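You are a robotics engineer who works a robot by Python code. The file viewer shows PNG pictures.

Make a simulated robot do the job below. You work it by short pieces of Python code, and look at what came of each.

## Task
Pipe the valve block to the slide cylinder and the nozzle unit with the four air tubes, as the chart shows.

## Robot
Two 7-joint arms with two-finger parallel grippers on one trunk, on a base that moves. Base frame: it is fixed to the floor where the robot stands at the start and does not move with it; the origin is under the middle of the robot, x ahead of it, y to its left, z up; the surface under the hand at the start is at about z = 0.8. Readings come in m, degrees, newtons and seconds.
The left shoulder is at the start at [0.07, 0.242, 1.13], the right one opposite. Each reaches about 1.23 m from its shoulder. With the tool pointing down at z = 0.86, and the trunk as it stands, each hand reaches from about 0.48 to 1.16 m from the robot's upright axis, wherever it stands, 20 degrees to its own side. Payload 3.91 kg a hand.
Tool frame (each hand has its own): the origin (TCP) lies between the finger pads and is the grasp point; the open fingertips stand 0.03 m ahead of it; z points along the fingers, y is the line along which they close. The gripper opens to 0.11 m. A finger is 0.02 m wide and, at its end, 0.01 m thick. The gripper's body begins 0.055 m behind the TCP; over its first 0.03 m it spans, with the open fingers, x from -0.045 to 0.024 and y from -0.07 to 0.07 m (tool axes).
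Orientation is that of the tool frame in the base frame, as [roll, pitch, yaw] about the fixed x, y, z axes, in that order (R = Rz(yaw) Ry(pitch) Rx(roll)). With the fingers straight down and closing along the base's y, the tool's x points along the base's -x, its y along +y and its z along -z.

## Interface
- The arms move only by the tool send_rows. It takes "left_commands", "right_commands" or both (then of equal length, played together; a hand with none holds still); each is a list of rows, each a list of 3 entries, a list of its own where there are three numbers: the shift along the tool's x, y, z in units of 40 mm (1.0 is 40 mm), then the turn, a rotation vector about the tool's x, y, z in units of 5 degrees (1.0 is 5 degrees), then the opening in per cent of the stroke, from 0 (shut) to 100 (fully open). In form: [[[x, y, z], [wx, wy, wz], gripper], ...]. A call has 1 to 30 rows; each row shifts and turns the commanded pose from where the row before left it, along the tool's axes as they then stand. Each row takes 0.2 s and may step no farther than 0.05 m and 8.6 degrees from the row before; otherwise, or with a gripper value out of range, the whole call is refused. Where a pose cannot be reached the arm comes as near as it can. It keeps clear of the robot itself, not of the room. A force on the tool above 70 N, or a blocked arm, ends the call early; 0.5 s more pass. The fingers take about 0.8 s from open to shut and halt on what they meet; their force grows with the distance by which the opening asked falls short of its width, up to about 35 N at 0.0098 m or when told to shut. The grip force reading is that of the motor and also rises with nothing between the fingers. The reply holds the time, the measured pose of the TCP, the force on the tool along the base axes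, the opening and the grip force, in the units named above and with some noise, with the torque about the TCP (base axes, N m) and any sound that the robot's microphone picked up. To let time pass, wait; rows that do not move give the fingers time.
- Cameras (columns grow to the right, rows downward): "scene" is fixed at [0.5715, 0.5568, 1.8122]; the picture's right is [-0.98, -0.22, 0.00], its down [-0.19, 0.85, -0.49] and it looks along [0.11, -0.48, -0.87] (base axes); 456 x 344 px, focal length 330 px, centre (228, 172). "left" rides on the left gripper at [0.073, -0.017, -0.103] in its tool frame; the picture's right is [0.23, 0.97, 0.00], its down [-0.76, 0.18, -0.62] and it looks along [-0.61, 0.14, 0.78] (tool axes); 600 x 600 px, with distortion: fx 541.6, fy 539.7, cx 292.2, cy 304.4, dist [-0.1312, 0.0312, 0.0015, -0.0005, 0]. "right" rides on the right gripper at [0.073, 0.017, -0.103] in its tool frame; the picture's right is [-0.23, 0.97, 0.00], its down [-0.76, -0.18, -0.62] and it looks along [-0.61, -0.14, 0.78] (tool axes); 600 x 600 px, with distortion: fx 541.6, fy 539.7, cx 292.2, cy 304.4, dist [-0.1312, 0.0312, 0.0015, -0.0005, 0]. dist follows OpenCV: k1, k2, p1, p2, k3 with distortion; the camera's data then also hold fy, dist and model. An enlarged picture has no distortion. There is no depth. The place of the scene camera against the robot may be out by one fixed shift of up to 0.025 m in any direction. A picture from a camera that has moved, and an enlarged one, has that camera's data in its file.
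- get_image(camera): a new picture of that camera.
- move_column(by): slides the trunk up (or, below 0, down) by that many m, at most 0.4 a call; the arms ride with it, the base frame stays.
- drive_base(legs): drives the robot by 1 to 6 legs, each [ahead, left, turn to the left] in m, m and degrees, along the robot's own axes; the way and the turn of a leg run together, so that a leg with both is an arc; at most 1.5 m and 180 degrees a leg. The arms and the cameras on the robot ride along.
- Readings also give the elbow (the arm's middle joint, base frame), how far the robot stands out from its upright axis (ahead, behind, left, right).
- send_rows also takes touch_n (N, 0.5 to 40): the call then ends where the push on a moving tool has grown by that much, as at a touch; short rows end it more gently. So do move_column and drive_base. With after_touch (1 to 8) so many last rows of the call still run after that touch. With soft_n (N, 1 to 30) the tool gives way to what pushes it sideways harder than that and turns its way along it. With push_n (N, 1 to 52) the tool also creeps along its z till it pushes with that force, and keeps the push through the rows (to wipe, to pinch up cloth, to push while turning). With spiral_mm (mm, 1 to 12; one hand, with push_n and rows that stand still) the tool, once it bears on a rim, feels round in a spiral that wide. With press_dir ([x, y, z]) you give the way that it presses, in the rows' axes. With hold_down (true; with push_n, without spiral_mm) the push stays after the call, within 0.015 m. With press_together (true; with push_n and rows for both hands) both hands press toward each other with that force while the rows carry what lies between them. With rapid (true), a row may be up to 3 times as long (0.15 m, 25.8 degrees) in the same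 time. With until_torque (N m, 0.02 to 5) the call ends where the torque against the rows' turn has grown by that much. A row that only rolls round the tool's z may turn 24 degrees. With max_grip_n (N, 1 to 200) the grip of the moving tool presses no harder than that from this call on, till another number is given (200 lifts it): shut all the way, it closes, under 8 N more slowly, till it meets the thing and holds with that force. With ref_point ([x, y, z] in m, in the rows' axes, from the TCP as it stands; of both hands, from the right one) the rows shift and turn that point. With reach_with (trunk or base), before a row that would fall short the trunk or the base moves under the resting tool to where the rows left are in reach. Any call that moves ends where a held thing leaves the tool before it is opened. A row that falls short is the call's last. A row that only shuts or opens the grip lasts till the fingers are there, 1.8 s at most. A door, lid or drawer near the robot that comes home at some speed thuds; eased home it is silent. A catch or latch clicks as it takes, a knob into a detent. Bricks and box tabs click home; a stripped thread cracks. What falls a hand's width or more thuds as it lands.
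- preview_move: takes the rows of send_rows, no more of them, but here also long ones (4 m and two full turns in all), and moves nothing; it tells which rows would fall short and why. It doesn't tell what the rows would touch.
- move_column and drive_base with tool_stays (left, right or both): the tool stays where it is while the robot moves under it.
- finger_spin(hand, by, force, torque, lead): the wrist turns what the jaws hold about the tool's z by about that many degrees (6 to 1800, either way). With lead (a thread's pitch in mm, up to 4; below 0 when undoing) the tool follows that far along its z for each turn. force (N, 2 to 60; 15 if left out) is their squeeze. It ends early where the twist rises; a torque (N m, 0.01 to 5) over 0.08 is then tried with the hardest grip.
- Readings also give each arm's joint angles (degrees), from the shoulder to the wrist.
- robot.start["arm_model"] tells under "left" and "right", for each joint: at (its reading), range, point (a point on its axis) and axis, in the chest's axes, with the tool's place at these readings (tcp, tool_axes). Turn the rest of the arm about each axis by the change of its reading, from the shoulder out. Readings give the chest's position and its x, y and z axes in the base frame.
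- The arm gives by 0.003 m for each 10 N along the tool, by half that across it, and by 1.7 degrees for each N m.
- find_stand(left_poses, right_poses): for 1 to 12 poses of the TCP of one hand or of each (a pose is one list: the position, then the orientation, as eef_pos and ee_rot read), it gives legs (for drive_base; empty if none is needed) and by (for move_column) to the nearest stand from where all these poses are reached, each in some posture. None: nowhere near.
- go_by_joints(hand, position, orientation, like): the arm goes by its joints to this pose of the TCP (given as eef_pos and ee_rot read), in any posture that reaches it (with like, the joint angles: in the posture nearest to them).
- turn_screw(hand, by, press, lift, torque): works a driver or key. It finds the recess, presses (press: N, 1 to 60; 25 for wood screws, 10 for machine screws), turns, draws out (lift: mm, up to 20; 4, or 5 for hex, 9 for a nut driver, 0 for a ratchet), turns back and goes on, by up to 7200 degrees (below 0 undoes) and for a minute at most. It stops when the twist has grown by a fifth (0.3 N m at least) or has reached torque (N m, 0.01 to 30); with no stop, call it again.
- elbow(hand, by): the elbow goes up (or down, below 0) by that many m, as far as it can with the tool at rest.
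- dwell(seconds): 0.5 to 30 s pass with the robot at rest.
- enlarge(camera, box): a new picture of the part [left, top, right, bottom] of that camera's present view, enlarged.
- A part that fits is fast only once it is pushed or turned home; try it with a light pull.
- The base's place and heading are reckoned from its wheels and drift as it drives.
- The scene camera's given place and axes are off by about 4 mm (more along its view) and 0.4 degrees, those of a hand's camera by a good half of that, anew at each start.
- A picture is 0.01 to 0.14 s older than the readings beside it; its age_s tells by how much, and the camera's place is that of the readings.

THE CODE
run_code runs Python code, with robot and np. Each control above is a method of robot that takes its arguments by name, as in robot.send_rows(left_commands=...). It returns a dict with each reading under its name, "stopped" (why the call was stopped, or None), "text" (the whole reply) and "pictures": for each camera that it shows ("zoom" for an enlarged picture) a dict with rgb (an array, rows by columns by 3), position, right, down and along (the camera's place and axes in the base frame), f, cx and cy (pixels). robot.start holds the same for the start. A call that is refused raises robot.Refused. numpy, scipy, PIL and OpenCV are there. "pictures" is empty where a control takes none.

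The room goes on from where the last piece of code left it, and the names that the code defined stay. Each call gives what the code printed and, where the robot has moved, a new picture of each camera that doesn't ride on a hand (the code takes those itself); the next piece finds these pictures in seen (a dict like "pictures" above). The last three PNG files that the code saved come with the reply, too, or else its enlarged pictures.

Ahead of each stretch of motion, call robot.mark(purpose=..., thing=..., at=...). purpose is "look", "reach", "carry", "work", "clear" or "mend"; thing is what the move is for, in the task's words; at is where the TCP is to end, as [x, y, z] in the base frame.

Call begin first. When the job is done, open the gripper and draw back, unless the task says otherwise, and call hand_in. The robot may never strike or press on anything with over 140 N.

Request:
begin()

```text
The code runs in /workdir/runs/start0.
clock: 0.0
left_eef_pos: [0.6031, 0.2207, 1.1117]
left_ee_rot: [-180.0, -0.1, -180.0]
left_force: [0.5, -0.1, -0.7]
left_wrist_torque: [-0.04, 0.01, 0.06]
left_gripper_width: 0.1099
left_finger_force: 0.1
left_joint angles: [83.0, 51.8, -59.2, 124.5, -79.3, 113.1, -106.3]
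left_elbow: [0.4283, 0.6496, 1.1045]
right_eef_pos: [0.6165, -0.1772, 1.1391]
right_ee_rot: [-180.0, -0.1, 180.0]
right_force: [-0.3, 0.4, -0.3]
right_wrist_torque: [-0.03, 0.05, 0.01]
right_gripper_width: 0.1098
right_finger_force: 0.0
right_joint angles: [85.1, 45.6, -58.8, 121.2, -78.4, 115.2, -102.8]
right_elbow: [0.4713, -0.6059, 1.1126]
trunk travel left (down, up): [-0.575, 0.365]
robot x, y, heading: [-0.0018, 0.0032, -0.2]
stands out: [0.671, 0.27, 0.74, 0.7]
chest position: [0.0096, -0.0006, 1.1294]
chest axes: [[1.0, 0.0, -0.009], [0.0, 1.0, -0.0003], [0.009, 0.0003, 1.0]]
at 0 s; pictures: scene
```

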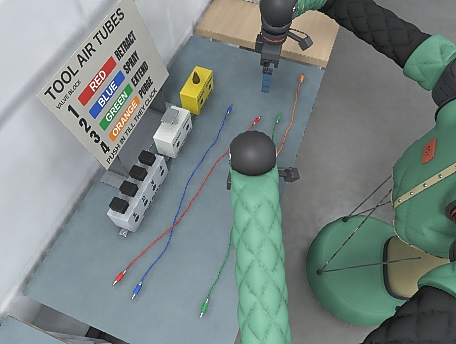

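```python
from PIL import Image
import json
print(robot.start.keys())
print(robot.start['arm_model'])
def save(p,name):
    Image.fromarray(np.asarray(p['rgb']).astype(np.uint8)).save(name)
r=robot.get_image(camera='left'); print(r['text']); L0=r['pictures']['left']; save(L0,'l0.png')
r=robot.get_image(camera='right'); R0=r['pictures']['right']; save(R0,'r0.png')
r=robot.enlarge(camera='scene',box=[30,0,200,170]); save(r['pictures']['zoom'],'z0.png')
print({k:v for k,v in L0.items() if k!='rgb'})
print({k:v for k,v in r['pictures']['zoom'].items() if k!='rgb'})
```

```text
dict_keys(['stopped', 'text', 'clock', 'left_eef_pos', 'left_ee_rot', 'left_force', 'left_wrist_torque', 'left_gripper_width', 'left_finger_force', 'left_joint angles', 'left_elbow', 'right_eef_pos', 'right_ee_rot', 'right_force', 'right_wrist_torque', 'right_gripper_width', 'right_finger_force', 'right_joint angles', 'right_elbow', 'trunk travel left (down, up)', 'robot x, y, heading', 'stands out', 'chest position', 'chest axes', 'pictures', 'arm_model'])
{'left': {'at': [82.95, 51.8, -59.2, 124.53, -79.28, 113.05, -106.3], 'range': [[-66.0, 170.0], [-23.0, 147.0], [-147.0, 147.0], [2.0, 144.0], [-164.0, 164.0], [-115.0, 115.0], [-172.0, 172.0]], 'point': [[0.0598, 0.1555, 0.0013], [0.0598, 0.2421, 0.0014], [0.1595, 0.3696, -0.01], [0.4191, 0.6474, -0.0205], [0.4935, 0.5192, 0.0496], [0.5791, 0.2194, 0.1839], [0.5801, 0.2194, 0.1289]], 'axis': [[0.0, -1.0, -0.0003], [0.1137, -0.0003, 0.9935], [-0.6143, -0.7859, 0.07], [0.3021, -0.3163, -0.8992], [-0.2523, 0.8832, -0.3954], [0.9594, 0.2814, 0.0165], [-0.017, -0.0005, 0.9999]], 'slides': [False, False, False, False, False, False, False], 'tcp': [0.5824, 0.2195, -0.0061], 'tool_axes': [[-0.9999, -0.0007, -0.017], [-0.0007, 1.0, 0.0005], [0.017, 0.0005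, -0.9999]]}, 'right': {'at': [85.1, 45.65, -58.81, 121.22, -78.41, 115.23, -102.84], 'range': [[-66.0, 170.0], [-23.0, 147.0], [-147.0, 147.0], [2.0, 144.0], [-164.0, 164.0], [-115.0, 115.0], [-172.0, 172.0]], 'point': [[0.0598, -0.1563, 0.0012], [0.0598, -0.2429, 0.0012], [0.1729, -0.3589, -0.0075], [0.4608, -0.6074, -0.0104], [0.5265, -0.4777, 0.0656], [0.5924, -0.1784, 0.2114], [0.5933, -0.1784, 0.1564]], 'axis': [[0.0, -1.0, -0.0003], [-0.0765, 0.0003, -0.9971], [0.697, -0.715, -0.0537], [-0.3038, -0.3624, 0.8811], [0.1941, 0.8819, 0.4296], [-0.9748, 0.2227, -0.0166], [0.017, 0.0, -0.9999]], 'slides': [False, False, False, False, False, False, False], 'tcp': [0.5956, -0.1784, 0.0214], 'tool_axes': [[-0.9999, 0.0005, -0.017], [0.0005, 1.0, 0.0], [0.017, 0.0, -0.9999]]}}
taken
{'position': array([0.5295, 0.2017, 1.2132]), 'right': array([-0.2287,  0.9735, -0.0011]), 'down': array([0.762 , 0.1798, 0.6222]), 'along': array([ 0.6059,  0.1414, -0.7829]), 'f': 541.6, 'cx': 292.2, 'cy': 304.4, 'fy': 539.7, 'dist': array([-0.1312,  0.0312,  0.0015, -0.0005,  0.    ]), 'model': 'radial', 'age_s': 0.11}
{'position': array([0.5715, 0.5568, 1.8122]), 'right': array([-0.9764, -0.2162,  0.    ]), 'down': array([-0.1884,  0.851 , -0.4901]), 'along': array([ 0.1059, -0.4786, -0.8716]), 'f': 667.7, 'cx': 456.7, 'cy': 348.0, 'age_s': 0.096}
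at 0 s; pictures: l0.png, r0.png, z0.png
```

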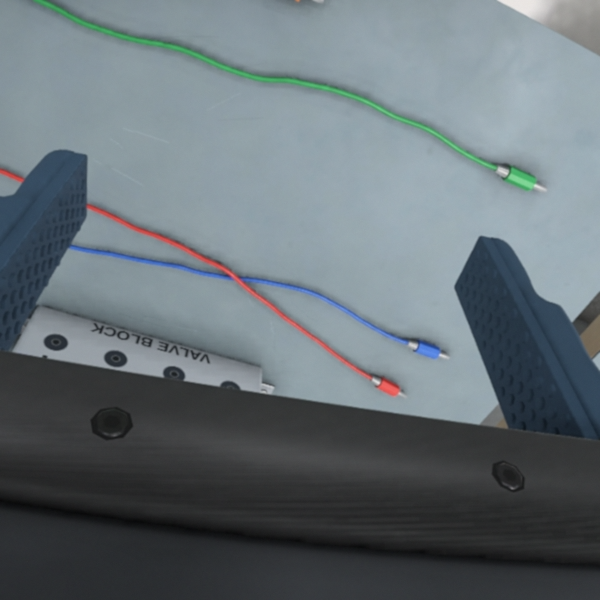

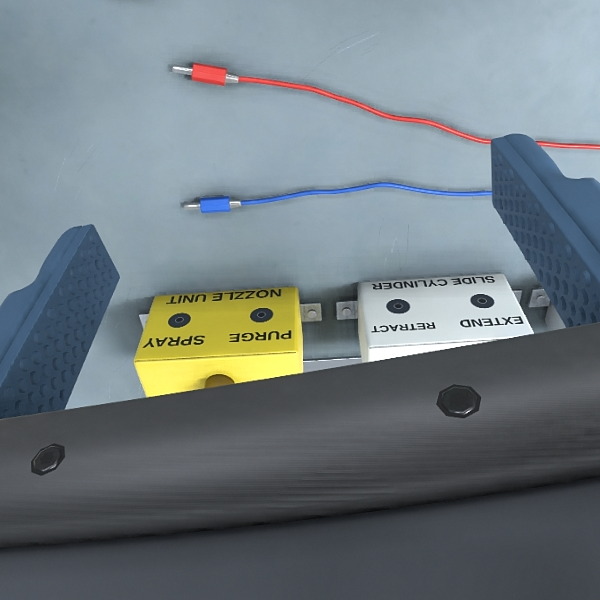

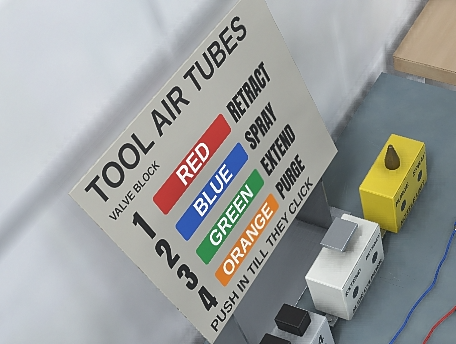

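```python
S0=robot.start['pictures']['scene']
print({k:v for k,v in S0.items() if k!='rgb'})
print({k:v for k,v in R0.items() if k!='rgb'})
def zoom(cam,box,name,up=2):
    r=robot.enlarge(camera=cam,box=box); p=r['pictures']['zoom']
    im=Image.fromarray(np.asarray(p['rgb']).astype(np.uint8))
    if up!=1: im=im.resize((im.width*up,im.height*up),Image.BICUBIC)
    im.save(name); print(name,p['rgb'].shape,p['f'],p['cx'],p['cy']); return p
Z1=zoom('scene',[95,140,195,245],'z1.png')
Z2=zoom('scene',[140,60,240,165],'z2.png')
Z3=zoom('scene',[100,240,230,330],'z3.png')
```

```text
{'position': array([0.5715, 0.5568, 1.8122]), 'right': array([-0.9764, -0.2162,  0.    ]), 'down': array([-0.1884,  0.851 , -0.4901]), 'along': array([ 0.1059, -0.4786, -0.8716]), 'f': 329.9, 'cx': 228.0, 'cy': 172.0, 'age_s': 0.096}
{'position': array([ 0.5436, -0.1613,  1.2423]), 'right': array([ 2.290e-01,  9.734e-01, -9.000e-04]), 'down': array([ 0.7617, -0.1785,  0.6228]), 'along': array([ 0.6061, -0.1433, -0.7823]), 'f': 541.6, 'cx': 292.2, 'cy': 304.4, 'fy': 539.7, 'dist': array([-0.1312,  0.0312,  0.0015, -0.0005,  0.    ]), 'model': 'radial', 'age_s': 0.083}
z1.png (344, 456, 3) 1081.0 499.9 104.8
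z2.png (344, 456, 3) 1081.0 352.5 366.9
z3.png (344, 456, 3) 1157.4 449.0 -224.4
at 0 s; pictures: z1.png, z2.png, z3.png
```

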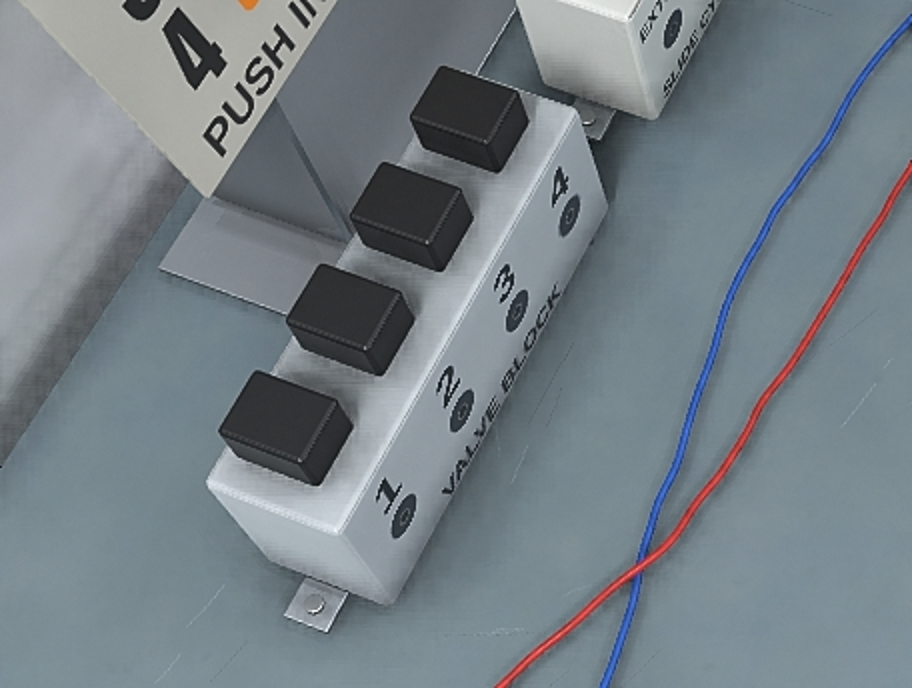

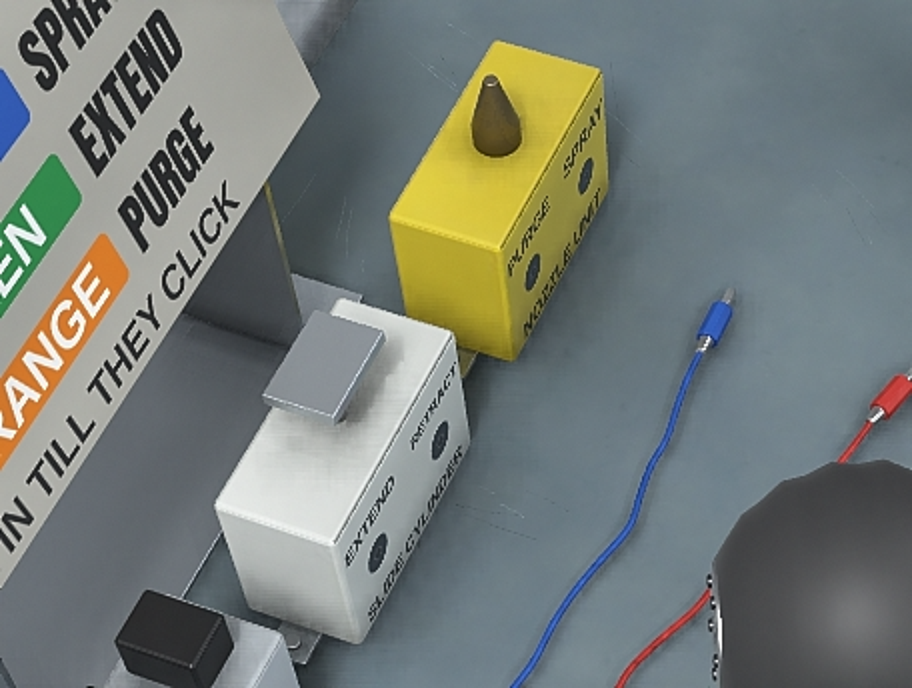

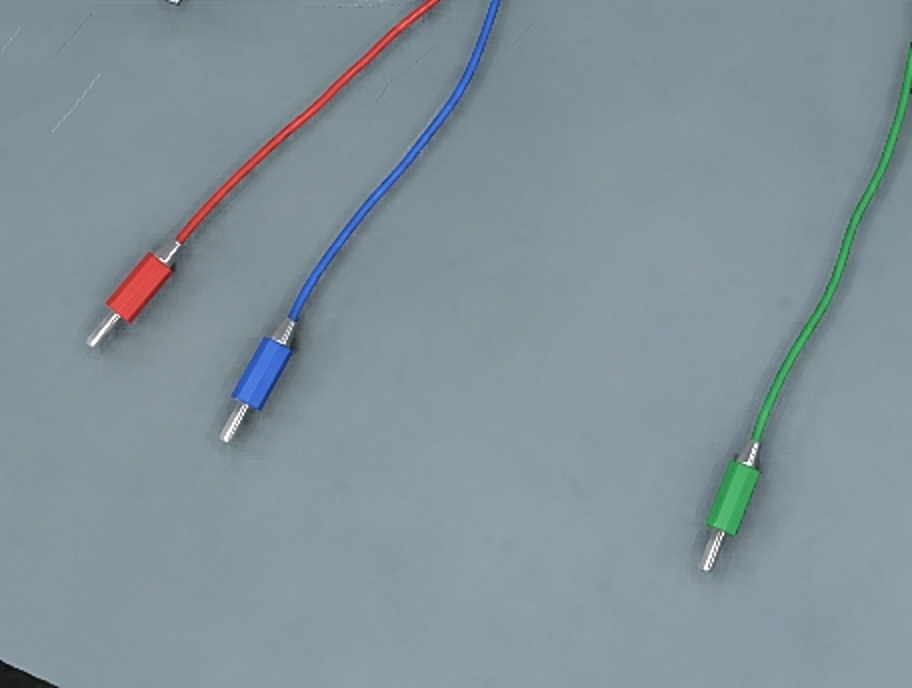

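```python
import cv2
from scipy.spatial.transform import Rotation as Rot
def camR(p): return np.stack([p['right'],p['down'],p['along']],1)
def ray(p,uv):
    u,v=uv
    if 'dist' in p and p.get('dist') is not None:
        K=np.array([[p['f'],0,p['cx']],[0,p['fy'],p['cy']],[0,0,1]])
        x,y=cv2.undistortPoints(np.array([[[u,v]]],float),K,np.array(p['dist'],float))[0,0]
    else:
        x=(u-p['cx'])/p['f']; y=(v-p['cy'])/p.get('fy',p['f'])
    d=camR(p)@np.array([x,y,1.]); return np.array(p['position'],float),d/np.linalg.norm(d)
def proj(p,X):
    c=camR(p).T@(np.array(X,float)-p['position'])
    if 'dist' in p and p.get('dist') is not None:
        K=np.array([[p['f'],0,p['cx']],[0,p['fy'],p['cy']],[0,0,1]])
        return cv2.projectPoints(c.reshape(1,3),np.zeros(3),np.zeros(3),K,np.array(p['dist'],float))[0][0,0]
    return np.array([p['cx']+p['f']*c[0]/c[2],p['cy']+p.get('fy',p['f'])*c[1]/c[2]])
def onz(p,uv,z):
    o,d=ray(p,uv); return o+d*(z-o[2])/d[2]
def tri(*obs):
    A=np.zeros((3,3));b=np.zeros(3);rs=[]
    for p,uv in obs:
        o,d=ray(p,uv);M=np.eye(3)-np.outer(d,d);A+=M;b+=M@o;rs.append((o,M))
    X=np.linalg.solve(A,b)
    return X,[float(np.linalg.norm(M@(X-o))) for o,M in rs]
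np.set_printoptions(precision=4,suppress=True)
ZR1=zoom('right',[130,240,350,400],'zr1.png',1)
ZR2=zoom('right',[330,230,550,390],'zr2.png',1)
ZL1=zoom('left',[20,250,290,420],'zl1.png',1)
```

```text
zr1.png (600, 600, 3) 1459.5 443.4 257.2
zr2.png (600, 600, 3) 1419.8 -99.2 285.3
zl1.png (600, 600, 3) 1158.0 604.5 231.9
at 0 s; pictures: zr1.png, zr2.png, zl1.png
```

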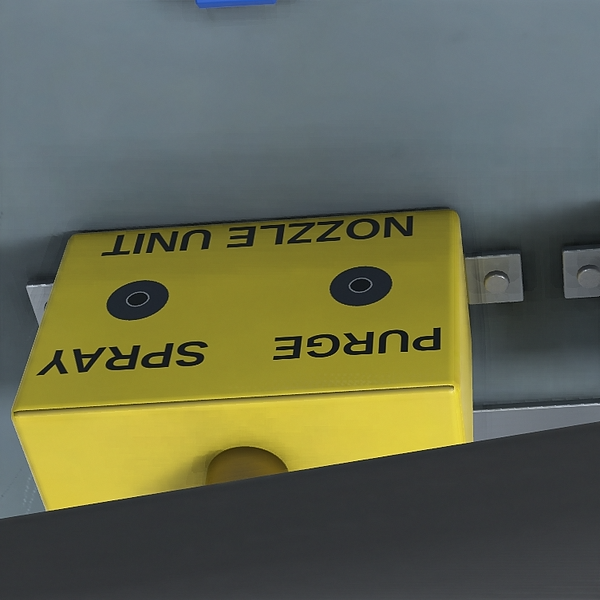

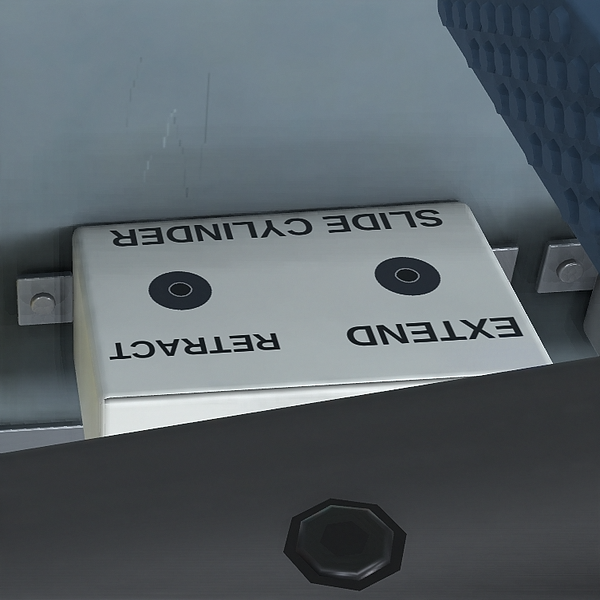

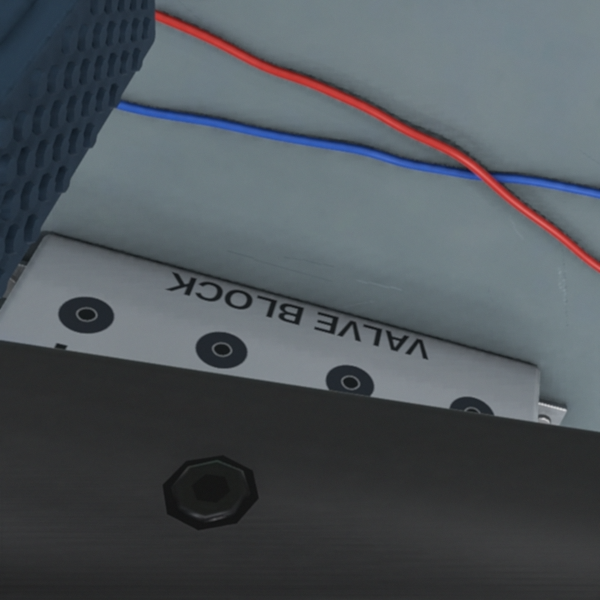

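```python
def h(uv): return ((uv[0]+.5)/2-.5,(uv[1]+.5)/2-.5)
obs={'p1':[(Z1,h((403,516))),(ZL1,(472,414))],'p2':[(Z1,h((462,410))),(ZL1,(350,382))],'p3':[(Z1,h((516,310))),(ZL1,(221,349))],'p4':[(Z1,h((569,215))),(ZL1,(86,314))],
'ext':[(Z2,h((377,553))),(ZR2,(407,275))],'ret':[(Z2,h((439,440))),(ZR2,(180,289))],'pur':[(Z2,h((532,272))),(ZR1,(361,285))],'spr':[(Z2,h((586,177))),(ZR1,(137,299))],
'redL':[(Z3,h((139,287))),(L0,(390,387))],'blueL':[(Z3,h((262,373))),(L0,(428,350))],'greenL':[(Z3,h((732,497))),(L0,(521,178))],
'blueR':[(Z2,h((714,320))),(R0,(215,205))],'redR':[(Z2,h((892,396))),(R0,(209,74))]}
for k,o in obs.items(): print(k,*tri(*o))
from scipy.optimize import least_squares
def shifted(p,s):
    q=dict(p); q['position']=np.array(p['position'])+s; return q
def res(s):
    out=[]
    for k,o in obs.items():
        (o1,d1),(o2,d2)=ray(shifted(o[0][0],s),o[0][1]),ray(*o[1])
        n=np.cross(d1,d2);n/=np.linalg.norm(n); out.append((o1-o2)@n)
    return np.r_[out,s*0.05]
sol=least_squares(res,np.zeros(3)); print(sol.x,sol.fun)
for k,o in obs.items(): print(k,*tri((shifted(o[0][0],sol.x),o[0][1]),o[1]))
```

```text
p1 [0.9387 0.2397 0.8343] [0.007517452146044304, 0.007517452146044017]
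p2 [0.9279 0.1816 0.8372] [0.0072863146214079645, 0.007286314621407945]
p3 [0.9182 0.124  0.8395] [0.0072333326199398125, 0.007233332619939712]
p4 [0.907  0.0678 0.8433] [0.0069382240601181455, 0.006938224060118054]
ext [ 0.8923 -0.0542  0.8352] [0.003478393526812053, 0.0034783935268120148]
ret [ 0.88   -0.135   0.8355] [0.003314647994200732, 0.0033146479942007165]
pur [ 0.8599 -0.2652  0.8366] [0.003465747288531489, 0.0034657472885315454]
spr [ 0.8469 -0.3449  0.8374] [0.0038562673331243363, 0.003856267333124104]
redL [0.9397 0.4162 0.7935] [0.006164337971479544, 0.006164337971479506]
blueL [0.8775 0.438  0.7907] [0.006733089563342695, 0.006733089563342945]
greenL [0.672  0.4439 0.7833] [0.005596217730511723, 0.005596217730511887]
blueR [ 0.7541 -0.2832  0.7984] [0.0029578056326331117, 0.0029578056326330527]
redR [ 0.6403 -0.2534  0.7926] [0.0033895055148720527, 0.0033895055148722183]
[ 0.0044 -0.0218 -0.0115] [-0.0005 -0.0001 -0.0001  0.0001  0.0001  0.0004 -0.     -0.001   0.0014
 -0.0003 -0.0009  0.0011 -0.0002  0.0002 -0.0011 -0.0006]
p1 [0.929  0.2329 0.849 ] [0.0002724090888055712, 0.0002724090888054825]
p2 [0.9195 0.1763 0.8505] [4.866808981547112e-05, 4.866808981553274e-05]
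p3 [0.9115 0.1198 0.8509] [7.10077545852064e-05, 7.100775458528704e-05]
p4 [0.9022 0.0639 0.8523] [4.9891682731561085e-05, 4.989168273170016e-05]
ext [ 0.8858 -0.0585  0.8475] [3.234141374428887e-05, 3.234141374442782e-05]
ret [ 0.8741 -0.1373  0.8475] [0.0001812713432878308, 0.00018127134328802091]
pur [ 0.855  -0.2646  0.8474] [2.223256451592034e-05, 2.223256451609356e-05]
spr [ 0.8429 -0.3433  0.8471] [0.0004794481234896174, 0.0004794481234895459]
redL [0.9279 0.4033 0.8122] [0.0006838058534598036, 0.0006838058534598772]
blueL [0.8672 0.4239 0.8107] [0.00012941630942514524, 0.00012941630942512157]
greenL [0.6681 0.428  0.8091] [0.00045853807954703414, 0.00045853807954710705]
blueR [ 0.7511 -0.2814  0.812 ] [0.0005393012797934533, 0.000539301279793549]
redR [ 0.6397 -0.2508  0.8099] [9.58573935314758e-05, 9.585739353137312e-05]
at 0 s; pictures: none, as the robot has not moved
```

```python
SS=sol.x.copy()
ZR3=zoom('right',[155,25,255,125],'zr3.png',1)
ZL2=zoom('left',[360,315,460,415],'zl2.png',1)
Z4=zoom('scene',[240,60,320,140],'z4.png')
```

```text
zr3.png (600, 600, 3) 2931.9 791.0 1590.8
zl2.png (600, 600, 3) 3157.7 -396.4 -60.2
z4.png (344, 456, 3) 1418.8 4.4 481.6
at 0 s; pictures: zr3.png, zl2.png, z4.png
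```

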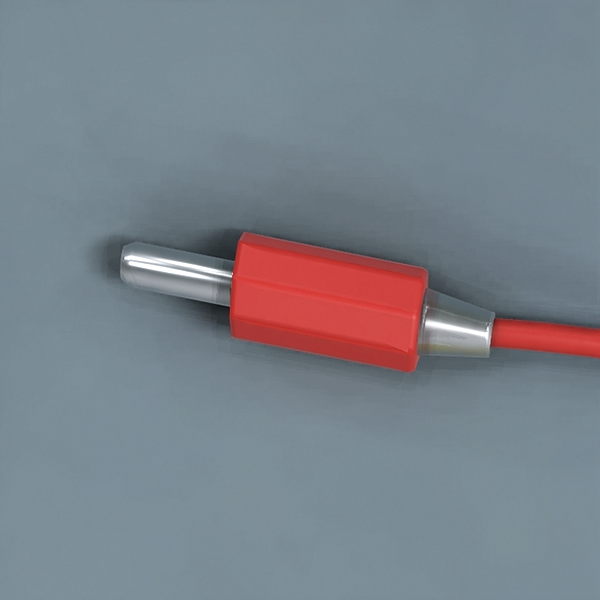

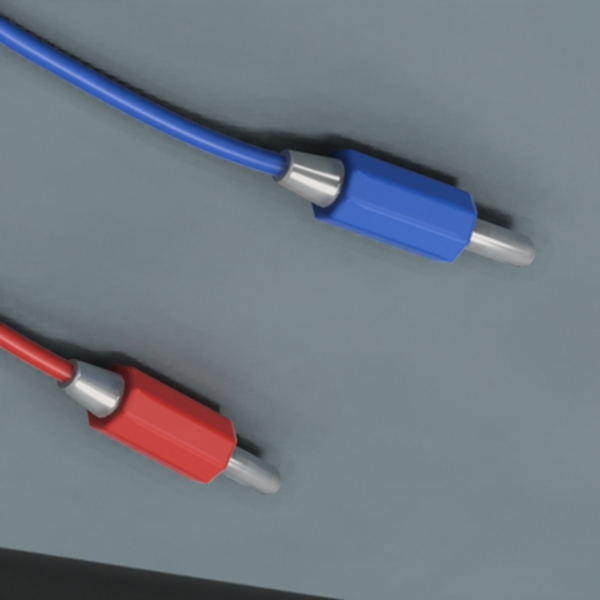

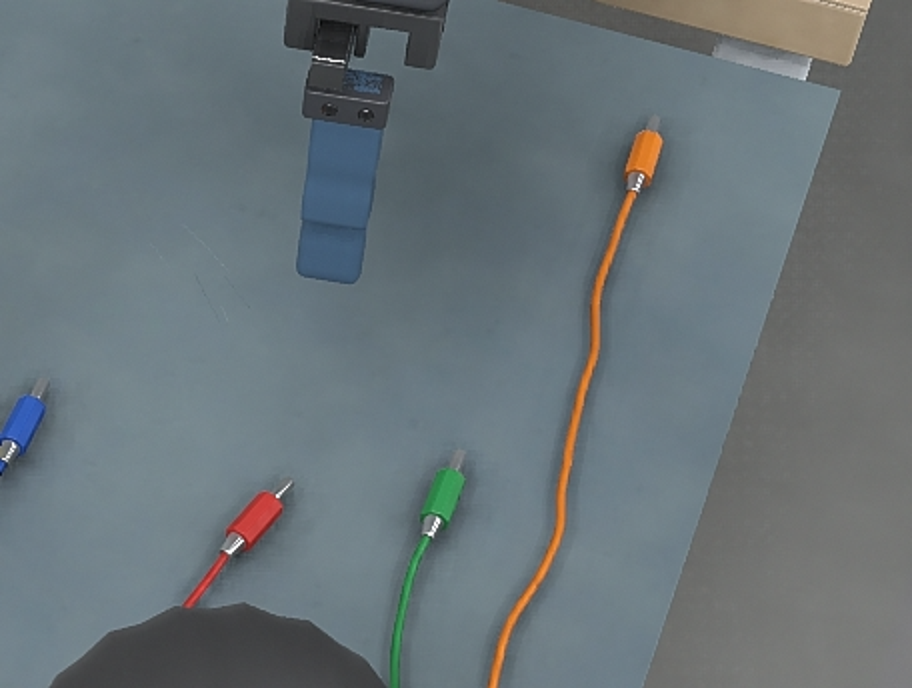

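```python
def sc(p): return shifted(p,SS)
zc=0.809
def plug2(p,tip,tail,z=zc,name=''):
    a=onz(p,tip,z); b=onz(p,tail,z); d=a-b; L=np.linalg.norm(d)
    print(name,'tip',a,'tail',b,'L',round(L,4),'yaw',round(np.degrees(np.arctan2(d[1],d[0])),1)); return a,b
plug2(ZR3,(121,262),(492,334),name='redR hand')
print([onz(ZR3,uv,zc) for uv in [(235,283),(422,319),(243,232),(230,337),(128,242),(123,283)]])
plug2(ZL2,(274,483),(67,373),name='redL hand')
plug2(ZL2,(529,254),(282,165),name='blueL hand')
plug2(sc(Z3),h((92,343)),h((179,243)),name='redL')
plug2(sc(Z3),h((225,439)),h((292,319)),name='blueL')
plug2(sc(Z3),h((707,570)),h((755,442)),name='greenL')
plug2(sc(Z4),h((291,482)),h((224,552)),name='redR')
plug2(sc(Z4),h((461,451)),h((429,537)),name='greenR')
plug2(sc(Z4),h((656,118)),h((634,192)),name='orangeR')
plug2(sc(Z2),h((731,290)),h((701,351)),name='blueR')
# face plane
n=np.array([np.cos(np.radians(-8.6)),np.sin(np.radians(-8.6)),0]); P0=np.array([0.88,-0.098,0.8475])
def onplane(p,uv,P,n):
    o,d=ray(p,uv); return o+d*((P-o)@n)/(d@n)
print('valve top/bottom',onplane(sc(Z1),h((338,531)),np.array([0.929,0.2329,0.849]),n),onplane(sc(Z1),h((392,604)),np.array([0.929,0.2329,0.849]),n))
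print('cyl top/bottom',onplane(sc(Z2),h((331,542)),P0,n),onplane(sc(Z2),h((358,642)),P0,n))
print('noz top/bottom',onplane(sc(Z2),h((500,249)),P0,n),onplane(sc(Z2),h((514,359)),P0,n))
print('table edge',onz(sc(Z4),h((840,90)),0.8),onz(sc(Z4),h((645,680)),0.8),onz(sc(S0),(22,293),0.8))
for zz in (0.9,0.95,1.0): print('chart low corners',zz,onz(sc(S0),(107,168),zz),onz(sc(S0),(171,74),zz))
```

```text
redR hand tip [ 0.6285 -0.2773  0.809 ] tail [ 0.6494 -0.2299  0.809 ] L 0.0518 yaw -113.8
[array([ 0.6347, -0.2628,  0.809 ]), array([ 0.6452, -0.2389,  0.809 ]), array([ 0.6287, -0.2594,  0.809 ]), array([ 0.6414, -0.2659,  0.809 ]), array([ 0.6263, -0.2754,  0.809 ]), array([ 0.6312, -0.278 ,  0.809 ])]
redL hand tip [0.9411 0.4283 0.809 ] tail [0.9216 0.3807 0.809 ] L 0.0514 yaw 67.8
blueL hand tip [0.874  0.4508 0.809 ] tail [0.8639 0.4005 0.809 ] L 0.0513 yaw 78.7
redL tip [0.9401 0.4278 0.809 ] tail [0.9199 0.3818 0.809 ] L 0.0502 yaw 66.2
blueL tip [0.8733 0.4512 0.809 ] tail [0.8629 0.4009 0.809 ] L 0.0514 yaw 78.3
greenL tip [0.6706 0.4562 0.809 ] tail [0.6638 0.406  0.809 ] L 0.0507 yaw 82.3
redR tip [ 0.6274 -0.2757  0.809 ] tail [ 0.6494 -0.2311  0.809 ] L 0.0497 yaw -116.3
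greenR tip [ 0.5563 -0.3094  0.809 ] tail [ 0.5632 -0.2586  0.809 ] L 0.0513 yaw -97.8
orangeR tip [ 0.4932 -0.5332  0.809 ] tail [ 0.4982 -0.4826  0.809 ] L 0.0508 yaw -95.6
blueR tip [ 0.7471 -0.3089  0.809 ] tail [ 0.7545 -0.2599  0.809 ] L 0.0496 yaw -98.6
valve top/bottom [0.9336 0.2636 0.9047] [0.9336 0.2636 0.808 ]
cyl top/bottom [ 0.8913 -0.0236  0.9058] [ 0.8912 -0.0239  0.8105]
noz top/bottom [ 0.86   -0.2302  0.9028] [ 0.8599 -0.2311  0.8084]
table edge [ 0.4066 -0.5812  0.8   ] [ 0.4615 -0.2096  0.8   ] [1.1912 0.5051 0.8   ]
chart low corners 0.9 [1.0611 0.1088 0.9   ] [ 0.986 -0.326  0.9  ]
chart low corners 0.95 [1.0341 0.1325 0.95  ] [ 0.9632 -0.2782  0.95  ]
chart low corners 1.0 [1.0072 0.1561 1.    ] [ 0.9405 -0.2304  1.    ]
at 0 s; pictures: none, as the robot has not moved
```

```python
print('solenoid base setback',(onz(sc(Z1),h((318,485)),0.903)-np.array([0.929,0.2329,0.849]))@n)
b=onz(sc(Z1),h((318,485)),0.903); print('solenoid top',onplane(sc(Z1),h((303,460)),b,n))
b=onz(sc(Z2),h((497,135)),0.903); print('nozzle setback',(b-P0)@n, onplane(sc(Z2),h((491,79)),b,n))
b=onz(sc(Z2),h((343,422)),0.905); print('slide setback',(b-P0)@n)
ez=np.array([0,0,1.])
def avec(psi): return np.array([np.cos(np.radians(psi)),np.sin(np.radians(psi)),0])
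def Rg(psi,tau):
    a=avec(psi);t=np.radians(tau)
    z=a*np.sin(t)-ez*np.cos(t);x=-(a*np.cos(t)+ez*np.sin(t));return np.stack([x,np.cross(z,x),z],1)
def Reul(e): return Rot.from_euler('xyz',e,degrees=True).as_matrix()
def eul(R): return Rot.from_matrix(R).as_euler('xyz',degrees=True)
last=robot.start
def meas(hand,r=None):
    r=r or last; return np.array(r[hand+'_eef_pos'],float),Reul(r[hand+'_ee_rot'])
cmd={hd:list(meas(hd))+[100.] for hd in('left','right')}
def rows_from(p,R,poses):
    rows=[]
    for q,Q,g in poses:
        rows.append([[float(v) for v in R.T@(q-p)/0.04],[float(v) for v in np.degrees(Rot.from_matrix(R.T@Q).as_rotvec())/5],float(g)])
        p,R=q,Q
    return rows
def ease(N):
    t=np.arange(1,N+1)/N; return 0.5*t+0.5*(3*t*t-2*t**3)
def path(start,goal,N,via=None,rot_span=(0,1),g_span=(0,1),lin=False):
    p0,R0_,g0=start;p1,R1,g1=goal
    ctrl=[np.array(c,float) for c in [p0]+list(via or [])+[p1]]
    def bez(s):
        c=list(ctrl)
        while len(c)>1: c=[(1-s)*a+s*b for a,b in zip(c[:-1],c[1:])]
        return c[0]
    ss=np.linspace(0,1,200);pts=np.array([bez(s) for s in ss]);al=np.r_[0,np.cumsum(np.linalg.norm(np.diff(pts,axis=0),axis=1))]
    rv=Rot.from_matrix(R0_.T@R1).as_rotvec();out=[]
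    E=np.arange(1,N+1)/N if lin else ease(N)
    for e in E:
        s=np.interp(e*al[-1],al,ss) if al[-1]>1e-9 else e
        fr=np.clip((e-rot_span[0])/(rot_span[1]-rot_span[0]),0,1);fg=np.clip((e-g_span[0])/(g_span[1]-g_span[0]),0,1)
        out.append((bez(s),R0_@Rot.from_rotvec(rv*fr).as_matrix(),g0+(g1-g0)*fg))
    return out
def mk(pl):
    kw={}
    for hd,ps in pl.items():
        kw[hd+'_commands']=rows_from(cmd[hd][0],cmd[hd][1],ps)
    return kw
def chk(pl):
    for k,rows in mk(pl).items():
        print(k,len(rows),'max step',round(max(np.linalg.norm(r[0]) for r in rows)*0.04,4),'max turn',round(max(np.linalg.norm(r[1]) for r in rows)*5,2))
def brief(r,hands=('left','right')):
    print('t',r['clock'],'stopped:',r['stopped'])
    for hd in hands:
        print(' ',hd,r[hd+'_eef_pos'],r[hd+'_ee_rot'],'F',r[hd+'_force'],'T',r[hd+'_wrist_torque'],'w',r[hd+'_gripper_width'],'gf',r[hd+'_finger_force'],'q',r[hd+'_joint angles'])
    known=('clock','left_','right_','trunk','robot x','stands','chest')
    for l in r['text'].split('\n'):
        if not l.startswith(known): print('  >',l)
def go(pl,**kw):
    global last
    r=robot.send_rows(**mk(pl),**kw); last=r
    for hd,ps in pl.items():
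        if r['stopped'] or any(k in kw for k in('push_n','soft_n')): cmd[hd]=list(meas(hd))+[ps[-1][2]]
        else: cmd[hd]=list(ps[-1])
    brief(r,tuple(pl.keys())); return r
TAU=15; GZ=0.0265
def tcp_for(G,psi,tau=TAU):
    R=Rg(psi,tau); return np.array(G,float)-R[:,2]*GZ,R
GL=np.array([0.9411,0.4283,0.809])-avec(67.5)*0.030; GR=np.array([0.6285,-0.2773,0.809])-avec(-114.3)*0.030
pL,RL=tcp_for(GL,67.5);pR,RR=tcp_for(GR,-114.3)
pl={'left':path(cmd['left'],(pL,RL,35),20),'right':path(cmd['right'],(pR,RR,35),20)}
chk(pl)
print(robot.preview_move(**mk(pl))['text'])
ports={k:tri((shifted(o[0][0],SS),o[0][1]),o[1])[0] for k,o in list(obs.items())[:8]}
a,A=tcp_for(ports['p1']-n*0.014,-8.6);b,B=tcp_for(ports['ret']-n*0.014,-8.6)
pl2={'left':pl['left'][1::2]+path(pl['left'][-1],(a,A,35),15),'right':pl['right'][1::2]+path(pl['right'][-1],(b,B,35),15)}
print(robot.preview_move(**mk(pl2))['text'])
```

```text
solenoid base setback 0.01985235224031217
solenoid top [0.9507 0.2434 0.9289]
nozzle setback 0.03556266137126181 [ 0.8836 -0.3118  0.9445]
slide setback 0.027459123657351155
left_commands 20 max step 0.0287 max turn 4.3
right_commands 20 max step 0.0195 max turn 7.17
every row is in reach
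every row is in reach
at 0 s; pictures: scene
```

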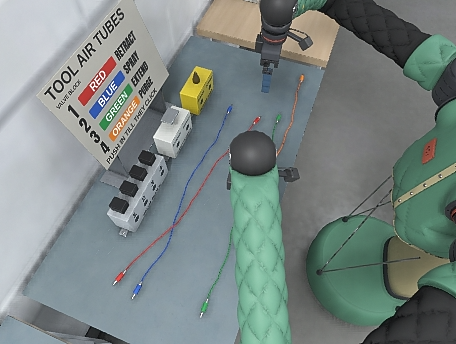

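```python
Z5=zoom('scene',[240,0,330,100],'z5.png')
Z6=zoom('scene',[215,120,315,210],'z6.png')
for hd,P,Z in(('right',R0,Z5),('left',L0,Z6)):
    print(hd,'cam in zoom',proj(sc(Z),P['position'])*2,'tcp',proj(sc(Z),meas(hd)[0])*2,'tip',proj(sc(Z),meas(hd)[0]+np.array([0,0.06,-0.03]))*2, 'mm/px',1000*np.linalg.norm(P['position']-Z['position'])/Z['f']/2)
```

```text
z5.png (344, 456, 3) 1135.0 31.9 591.7
z6.png (344, 456, 3) 1261.1 86.6 198.8
right cam in zoom [569.9473 313.7914] tcp [345.3239 470.5173] tip [314.0772 630.9219] mm/px 0.4040471454569463
left cam in zoom [617.1709 446.8842] tcp [311.6509 615.3269] tip [268.5742 836.8527] mm/px 0.2765882682764806
at 0 s; pictures: z5.png, z6.png
```

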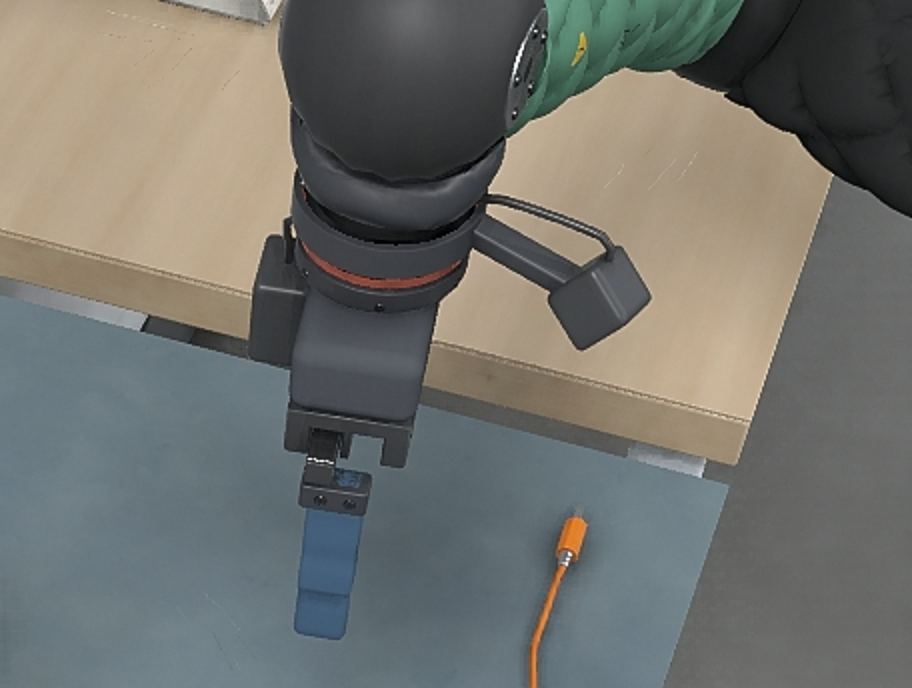

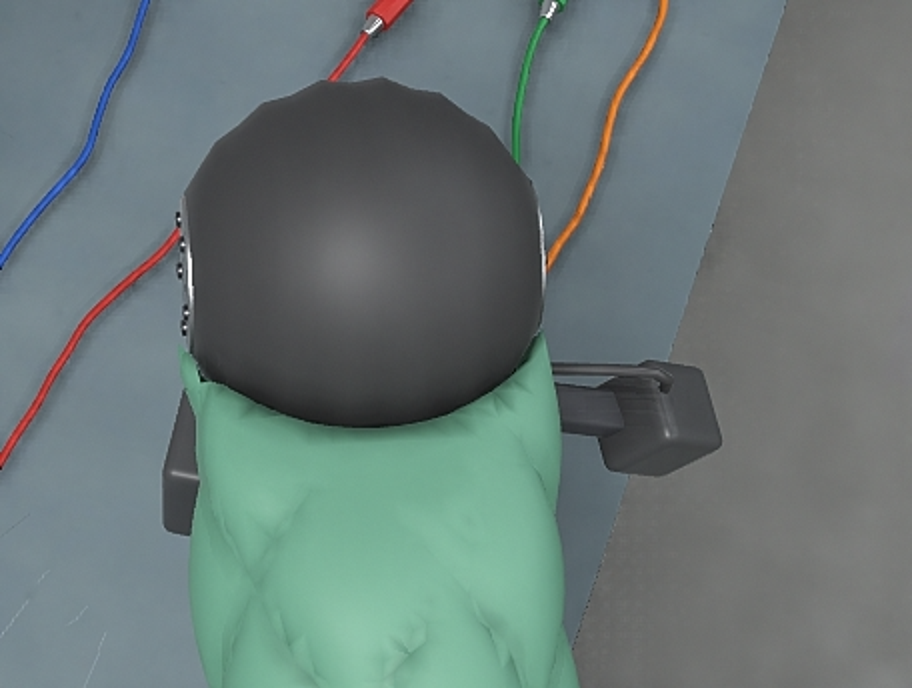

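```python
robot.mark(purpose='reach',thing='red air tube plugs',at=[float(v) for v in pL])
hL=pL-RL[:,2]*0.05; hR=pR-RR[:,2]*0.05
pl={'left':path(cmd['left'],(hL,RL,32),18,via=[hL-RL[:,2]*0.15]),'right':path(cmd['right'],(hR,RR,32),18,via=[hR-RR[:,2]*0.15])}
chk(pl)
r=go(pl)
print(cmd['left'][0],eul(cmd['left'][1]),cmd['right'][0],eul(cmd['right'][1]))
def shot(hd,name=None):
    r=robot.get_image(camera=hd); p=r['pictures'][hd]
    if name: save(p,name)
    return p
L1=shot('left','l1.png');R1=shot('right','r1.png')
```

```text
left_commands 18 max step 0.0308 max turn 4.78
right_commands 18 max step 0.0185 max turn 7.96
t 4.8 stopped: None
  left [0.9231, 0.3815, 0.8841] [-179.8, 15.0, -112.6] F [0.1, 0.7, 0.4] T [0.0, 0.0, -0.01] w 0.0348 gf 0.0 q [84.0, 46.0, -86.9, 82.9, -108.9, 91.4, -75.7]
  right [0.6488, -0.2332, 0.8834] [-179.9, 15.1, 65.5] F [-0.1, 0.4, 0.3] T [-0.02, -0.04, 0.0] w 0.035 gf 0.0 q [86.3, 50.7, -92.7, 118.8, -94.4, 101.2, 2.9]
  > left joints allow a turn about the tool's z of: [90.0, -260.0]
  > right joints allow a turn about the tool's z of: [170.0, -170.0]
[0.922  0.3823 0.8829] [-180.    15.  -112.5] [ 0.649  -0.2319  0.8829] [180.   15.   65.7]
at 5 s; pictures: scene, l1.png, r1.png
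```

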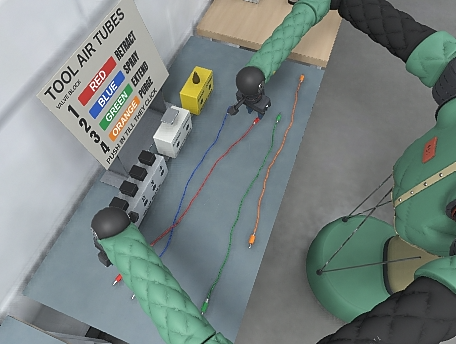

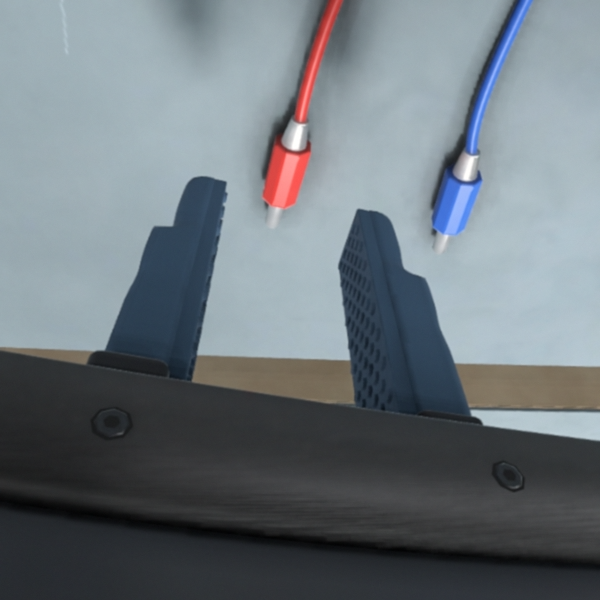

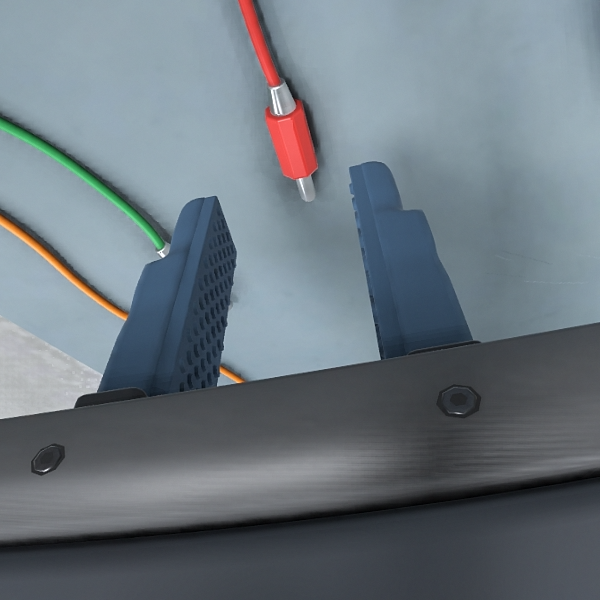

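```python
from PIL import ImageDraw
def overlay(p,pts,name,up=1.5,lines=()):
    im=Image.fromarray(np.asarray(p['rgb']).astype(np.uint8)); 
    im=im.resize((int(im.width*up),int(im.height*up)),Image.BICUBIC); d=ImageDraw.Draw(im)
    f=lambda X:(proj(p,X)+.5)*up-.5
    for X in pts:
        u,v=f(X); d.line([u-4,v,u+4,v],fill=(255,255,0)); d.line([u,v-4,u,v+4],fill=(255,255,0))
    for X,Y in lines:
        a,b=f(X),f(Y); d.line([*a,*b],fill=(255,0,255))
    im.save(name)
ZL3=zoom('left',[170,100,410,340],'t.png',1); ZR4=zoom('right',[170,70,410,310],'t.png',1)
st1={hd:meas(hd) for hd in('left','right')}
for hd,Z in(('left',ZL3),('right',ZR4)):
    p,R=meas(hd);w=last[hd+'_gripper_width']
    overlay(Z,[p+R@np.array([x,y,0.03]) for x in(-.01,.01) for y in(-w/2,w/2)],hd+'_f.png',up=1.5)
    print(hd,R.T@(Z['position']-p),R.T@camR(Z))
```

```text
t.png (600, 600, 3) 1316.7 305.2 512.5
t.png (600, 600, 3) 1305.3 305.2 586.4
left [ 0.0739 -0.0171 -0.1026] [[ 0.2265 -0.7619 -0.6067]
 [ 0.974   0.1765  0.1422]
 [-0.0013 -0.623   0.7822]]
right [ 0.0738  0.0175 -0.1032] [[-0.2276 -0.7609 -0.6076]
 [ 0.9738 -0.1773 -0.1428]
 [ 0.0009 -0.6241  0.7812]]
at 5 s; pictures: t.png, left_f.png, right_f.png
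```

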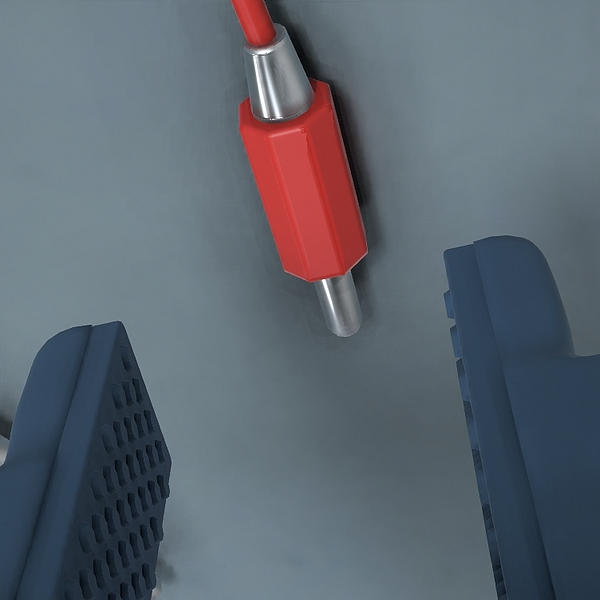

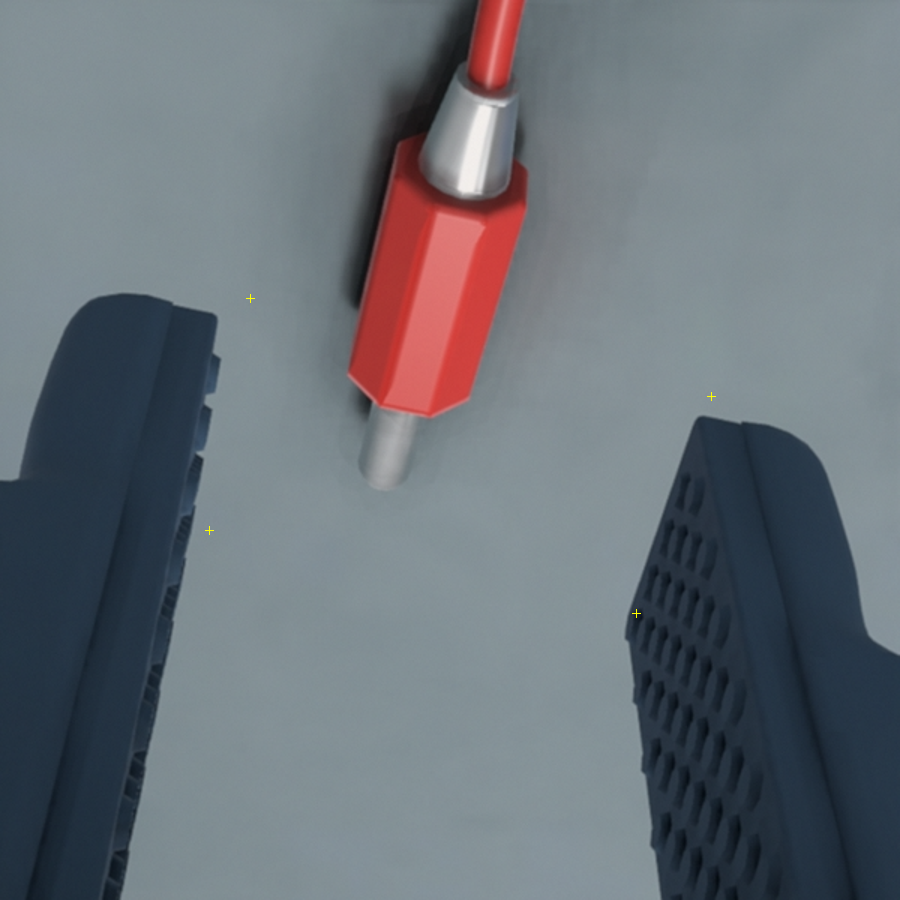

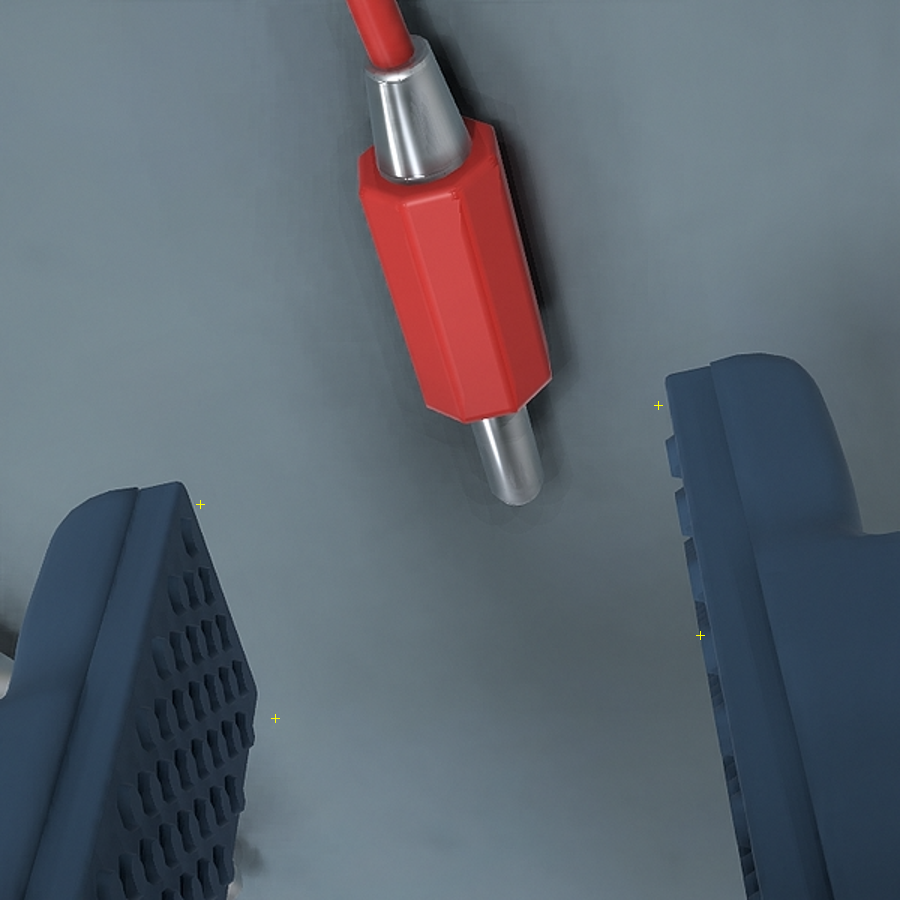

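```python
for hd in('left','right'):
    ps=[shot(hd) for i in range(6)]
    print(hd,np.array([p['position'] for p in ps]),np.array([p['along'] for p in ps]).std(0))
r=robot.get_image(camera='left'); print(r.keys())
ZL4=zoom('left',[410,130,530,270],'zl4.png',1)
Z7=zoom('scene',[225,200,285,260],'z7.png')
Image.fromarray(np.hstack([L0['rgb'][130:330,0:150],L0['rgb'][200:400,420:570]]).astype(np.uint8)).resize((1200,800),Image.BICUBIC).save('a.png')
```

```text
left [[0.9009 0.2846 0.9641]
 [0.9009 0.2846 0.9641]
 [0.9009 0.2846 0.9641]
 [0.9009 0.2846 0.9641]
 [0.9009 0.2846 0.9641]
 [0.9009 0.2846 0.9641]] [0. 0. 0.]
right [[ 0.7056 -0.1512  0.9638]
 [ 0.7056 -0.1512  0.9638]
 [ 0.7056 -0.1512  0.9638]
 [ 0.7056 -0.1512  0.9638]
 [ 0.7056 -0.1512  0.9638]
 [ 0.7056 -0.1512  0.9638]] [0. 0. 0.]
dict_keys(['stopped', 'text', 'taken', 'pictures'])
zl4.png (600, 600, 3) 2198.1 -444.0 741.3
z7.png (344, 456, 3) 1891.7 73.2 -160.5
at 5 s; pictures: zl4.png, z7.png, a.png
```

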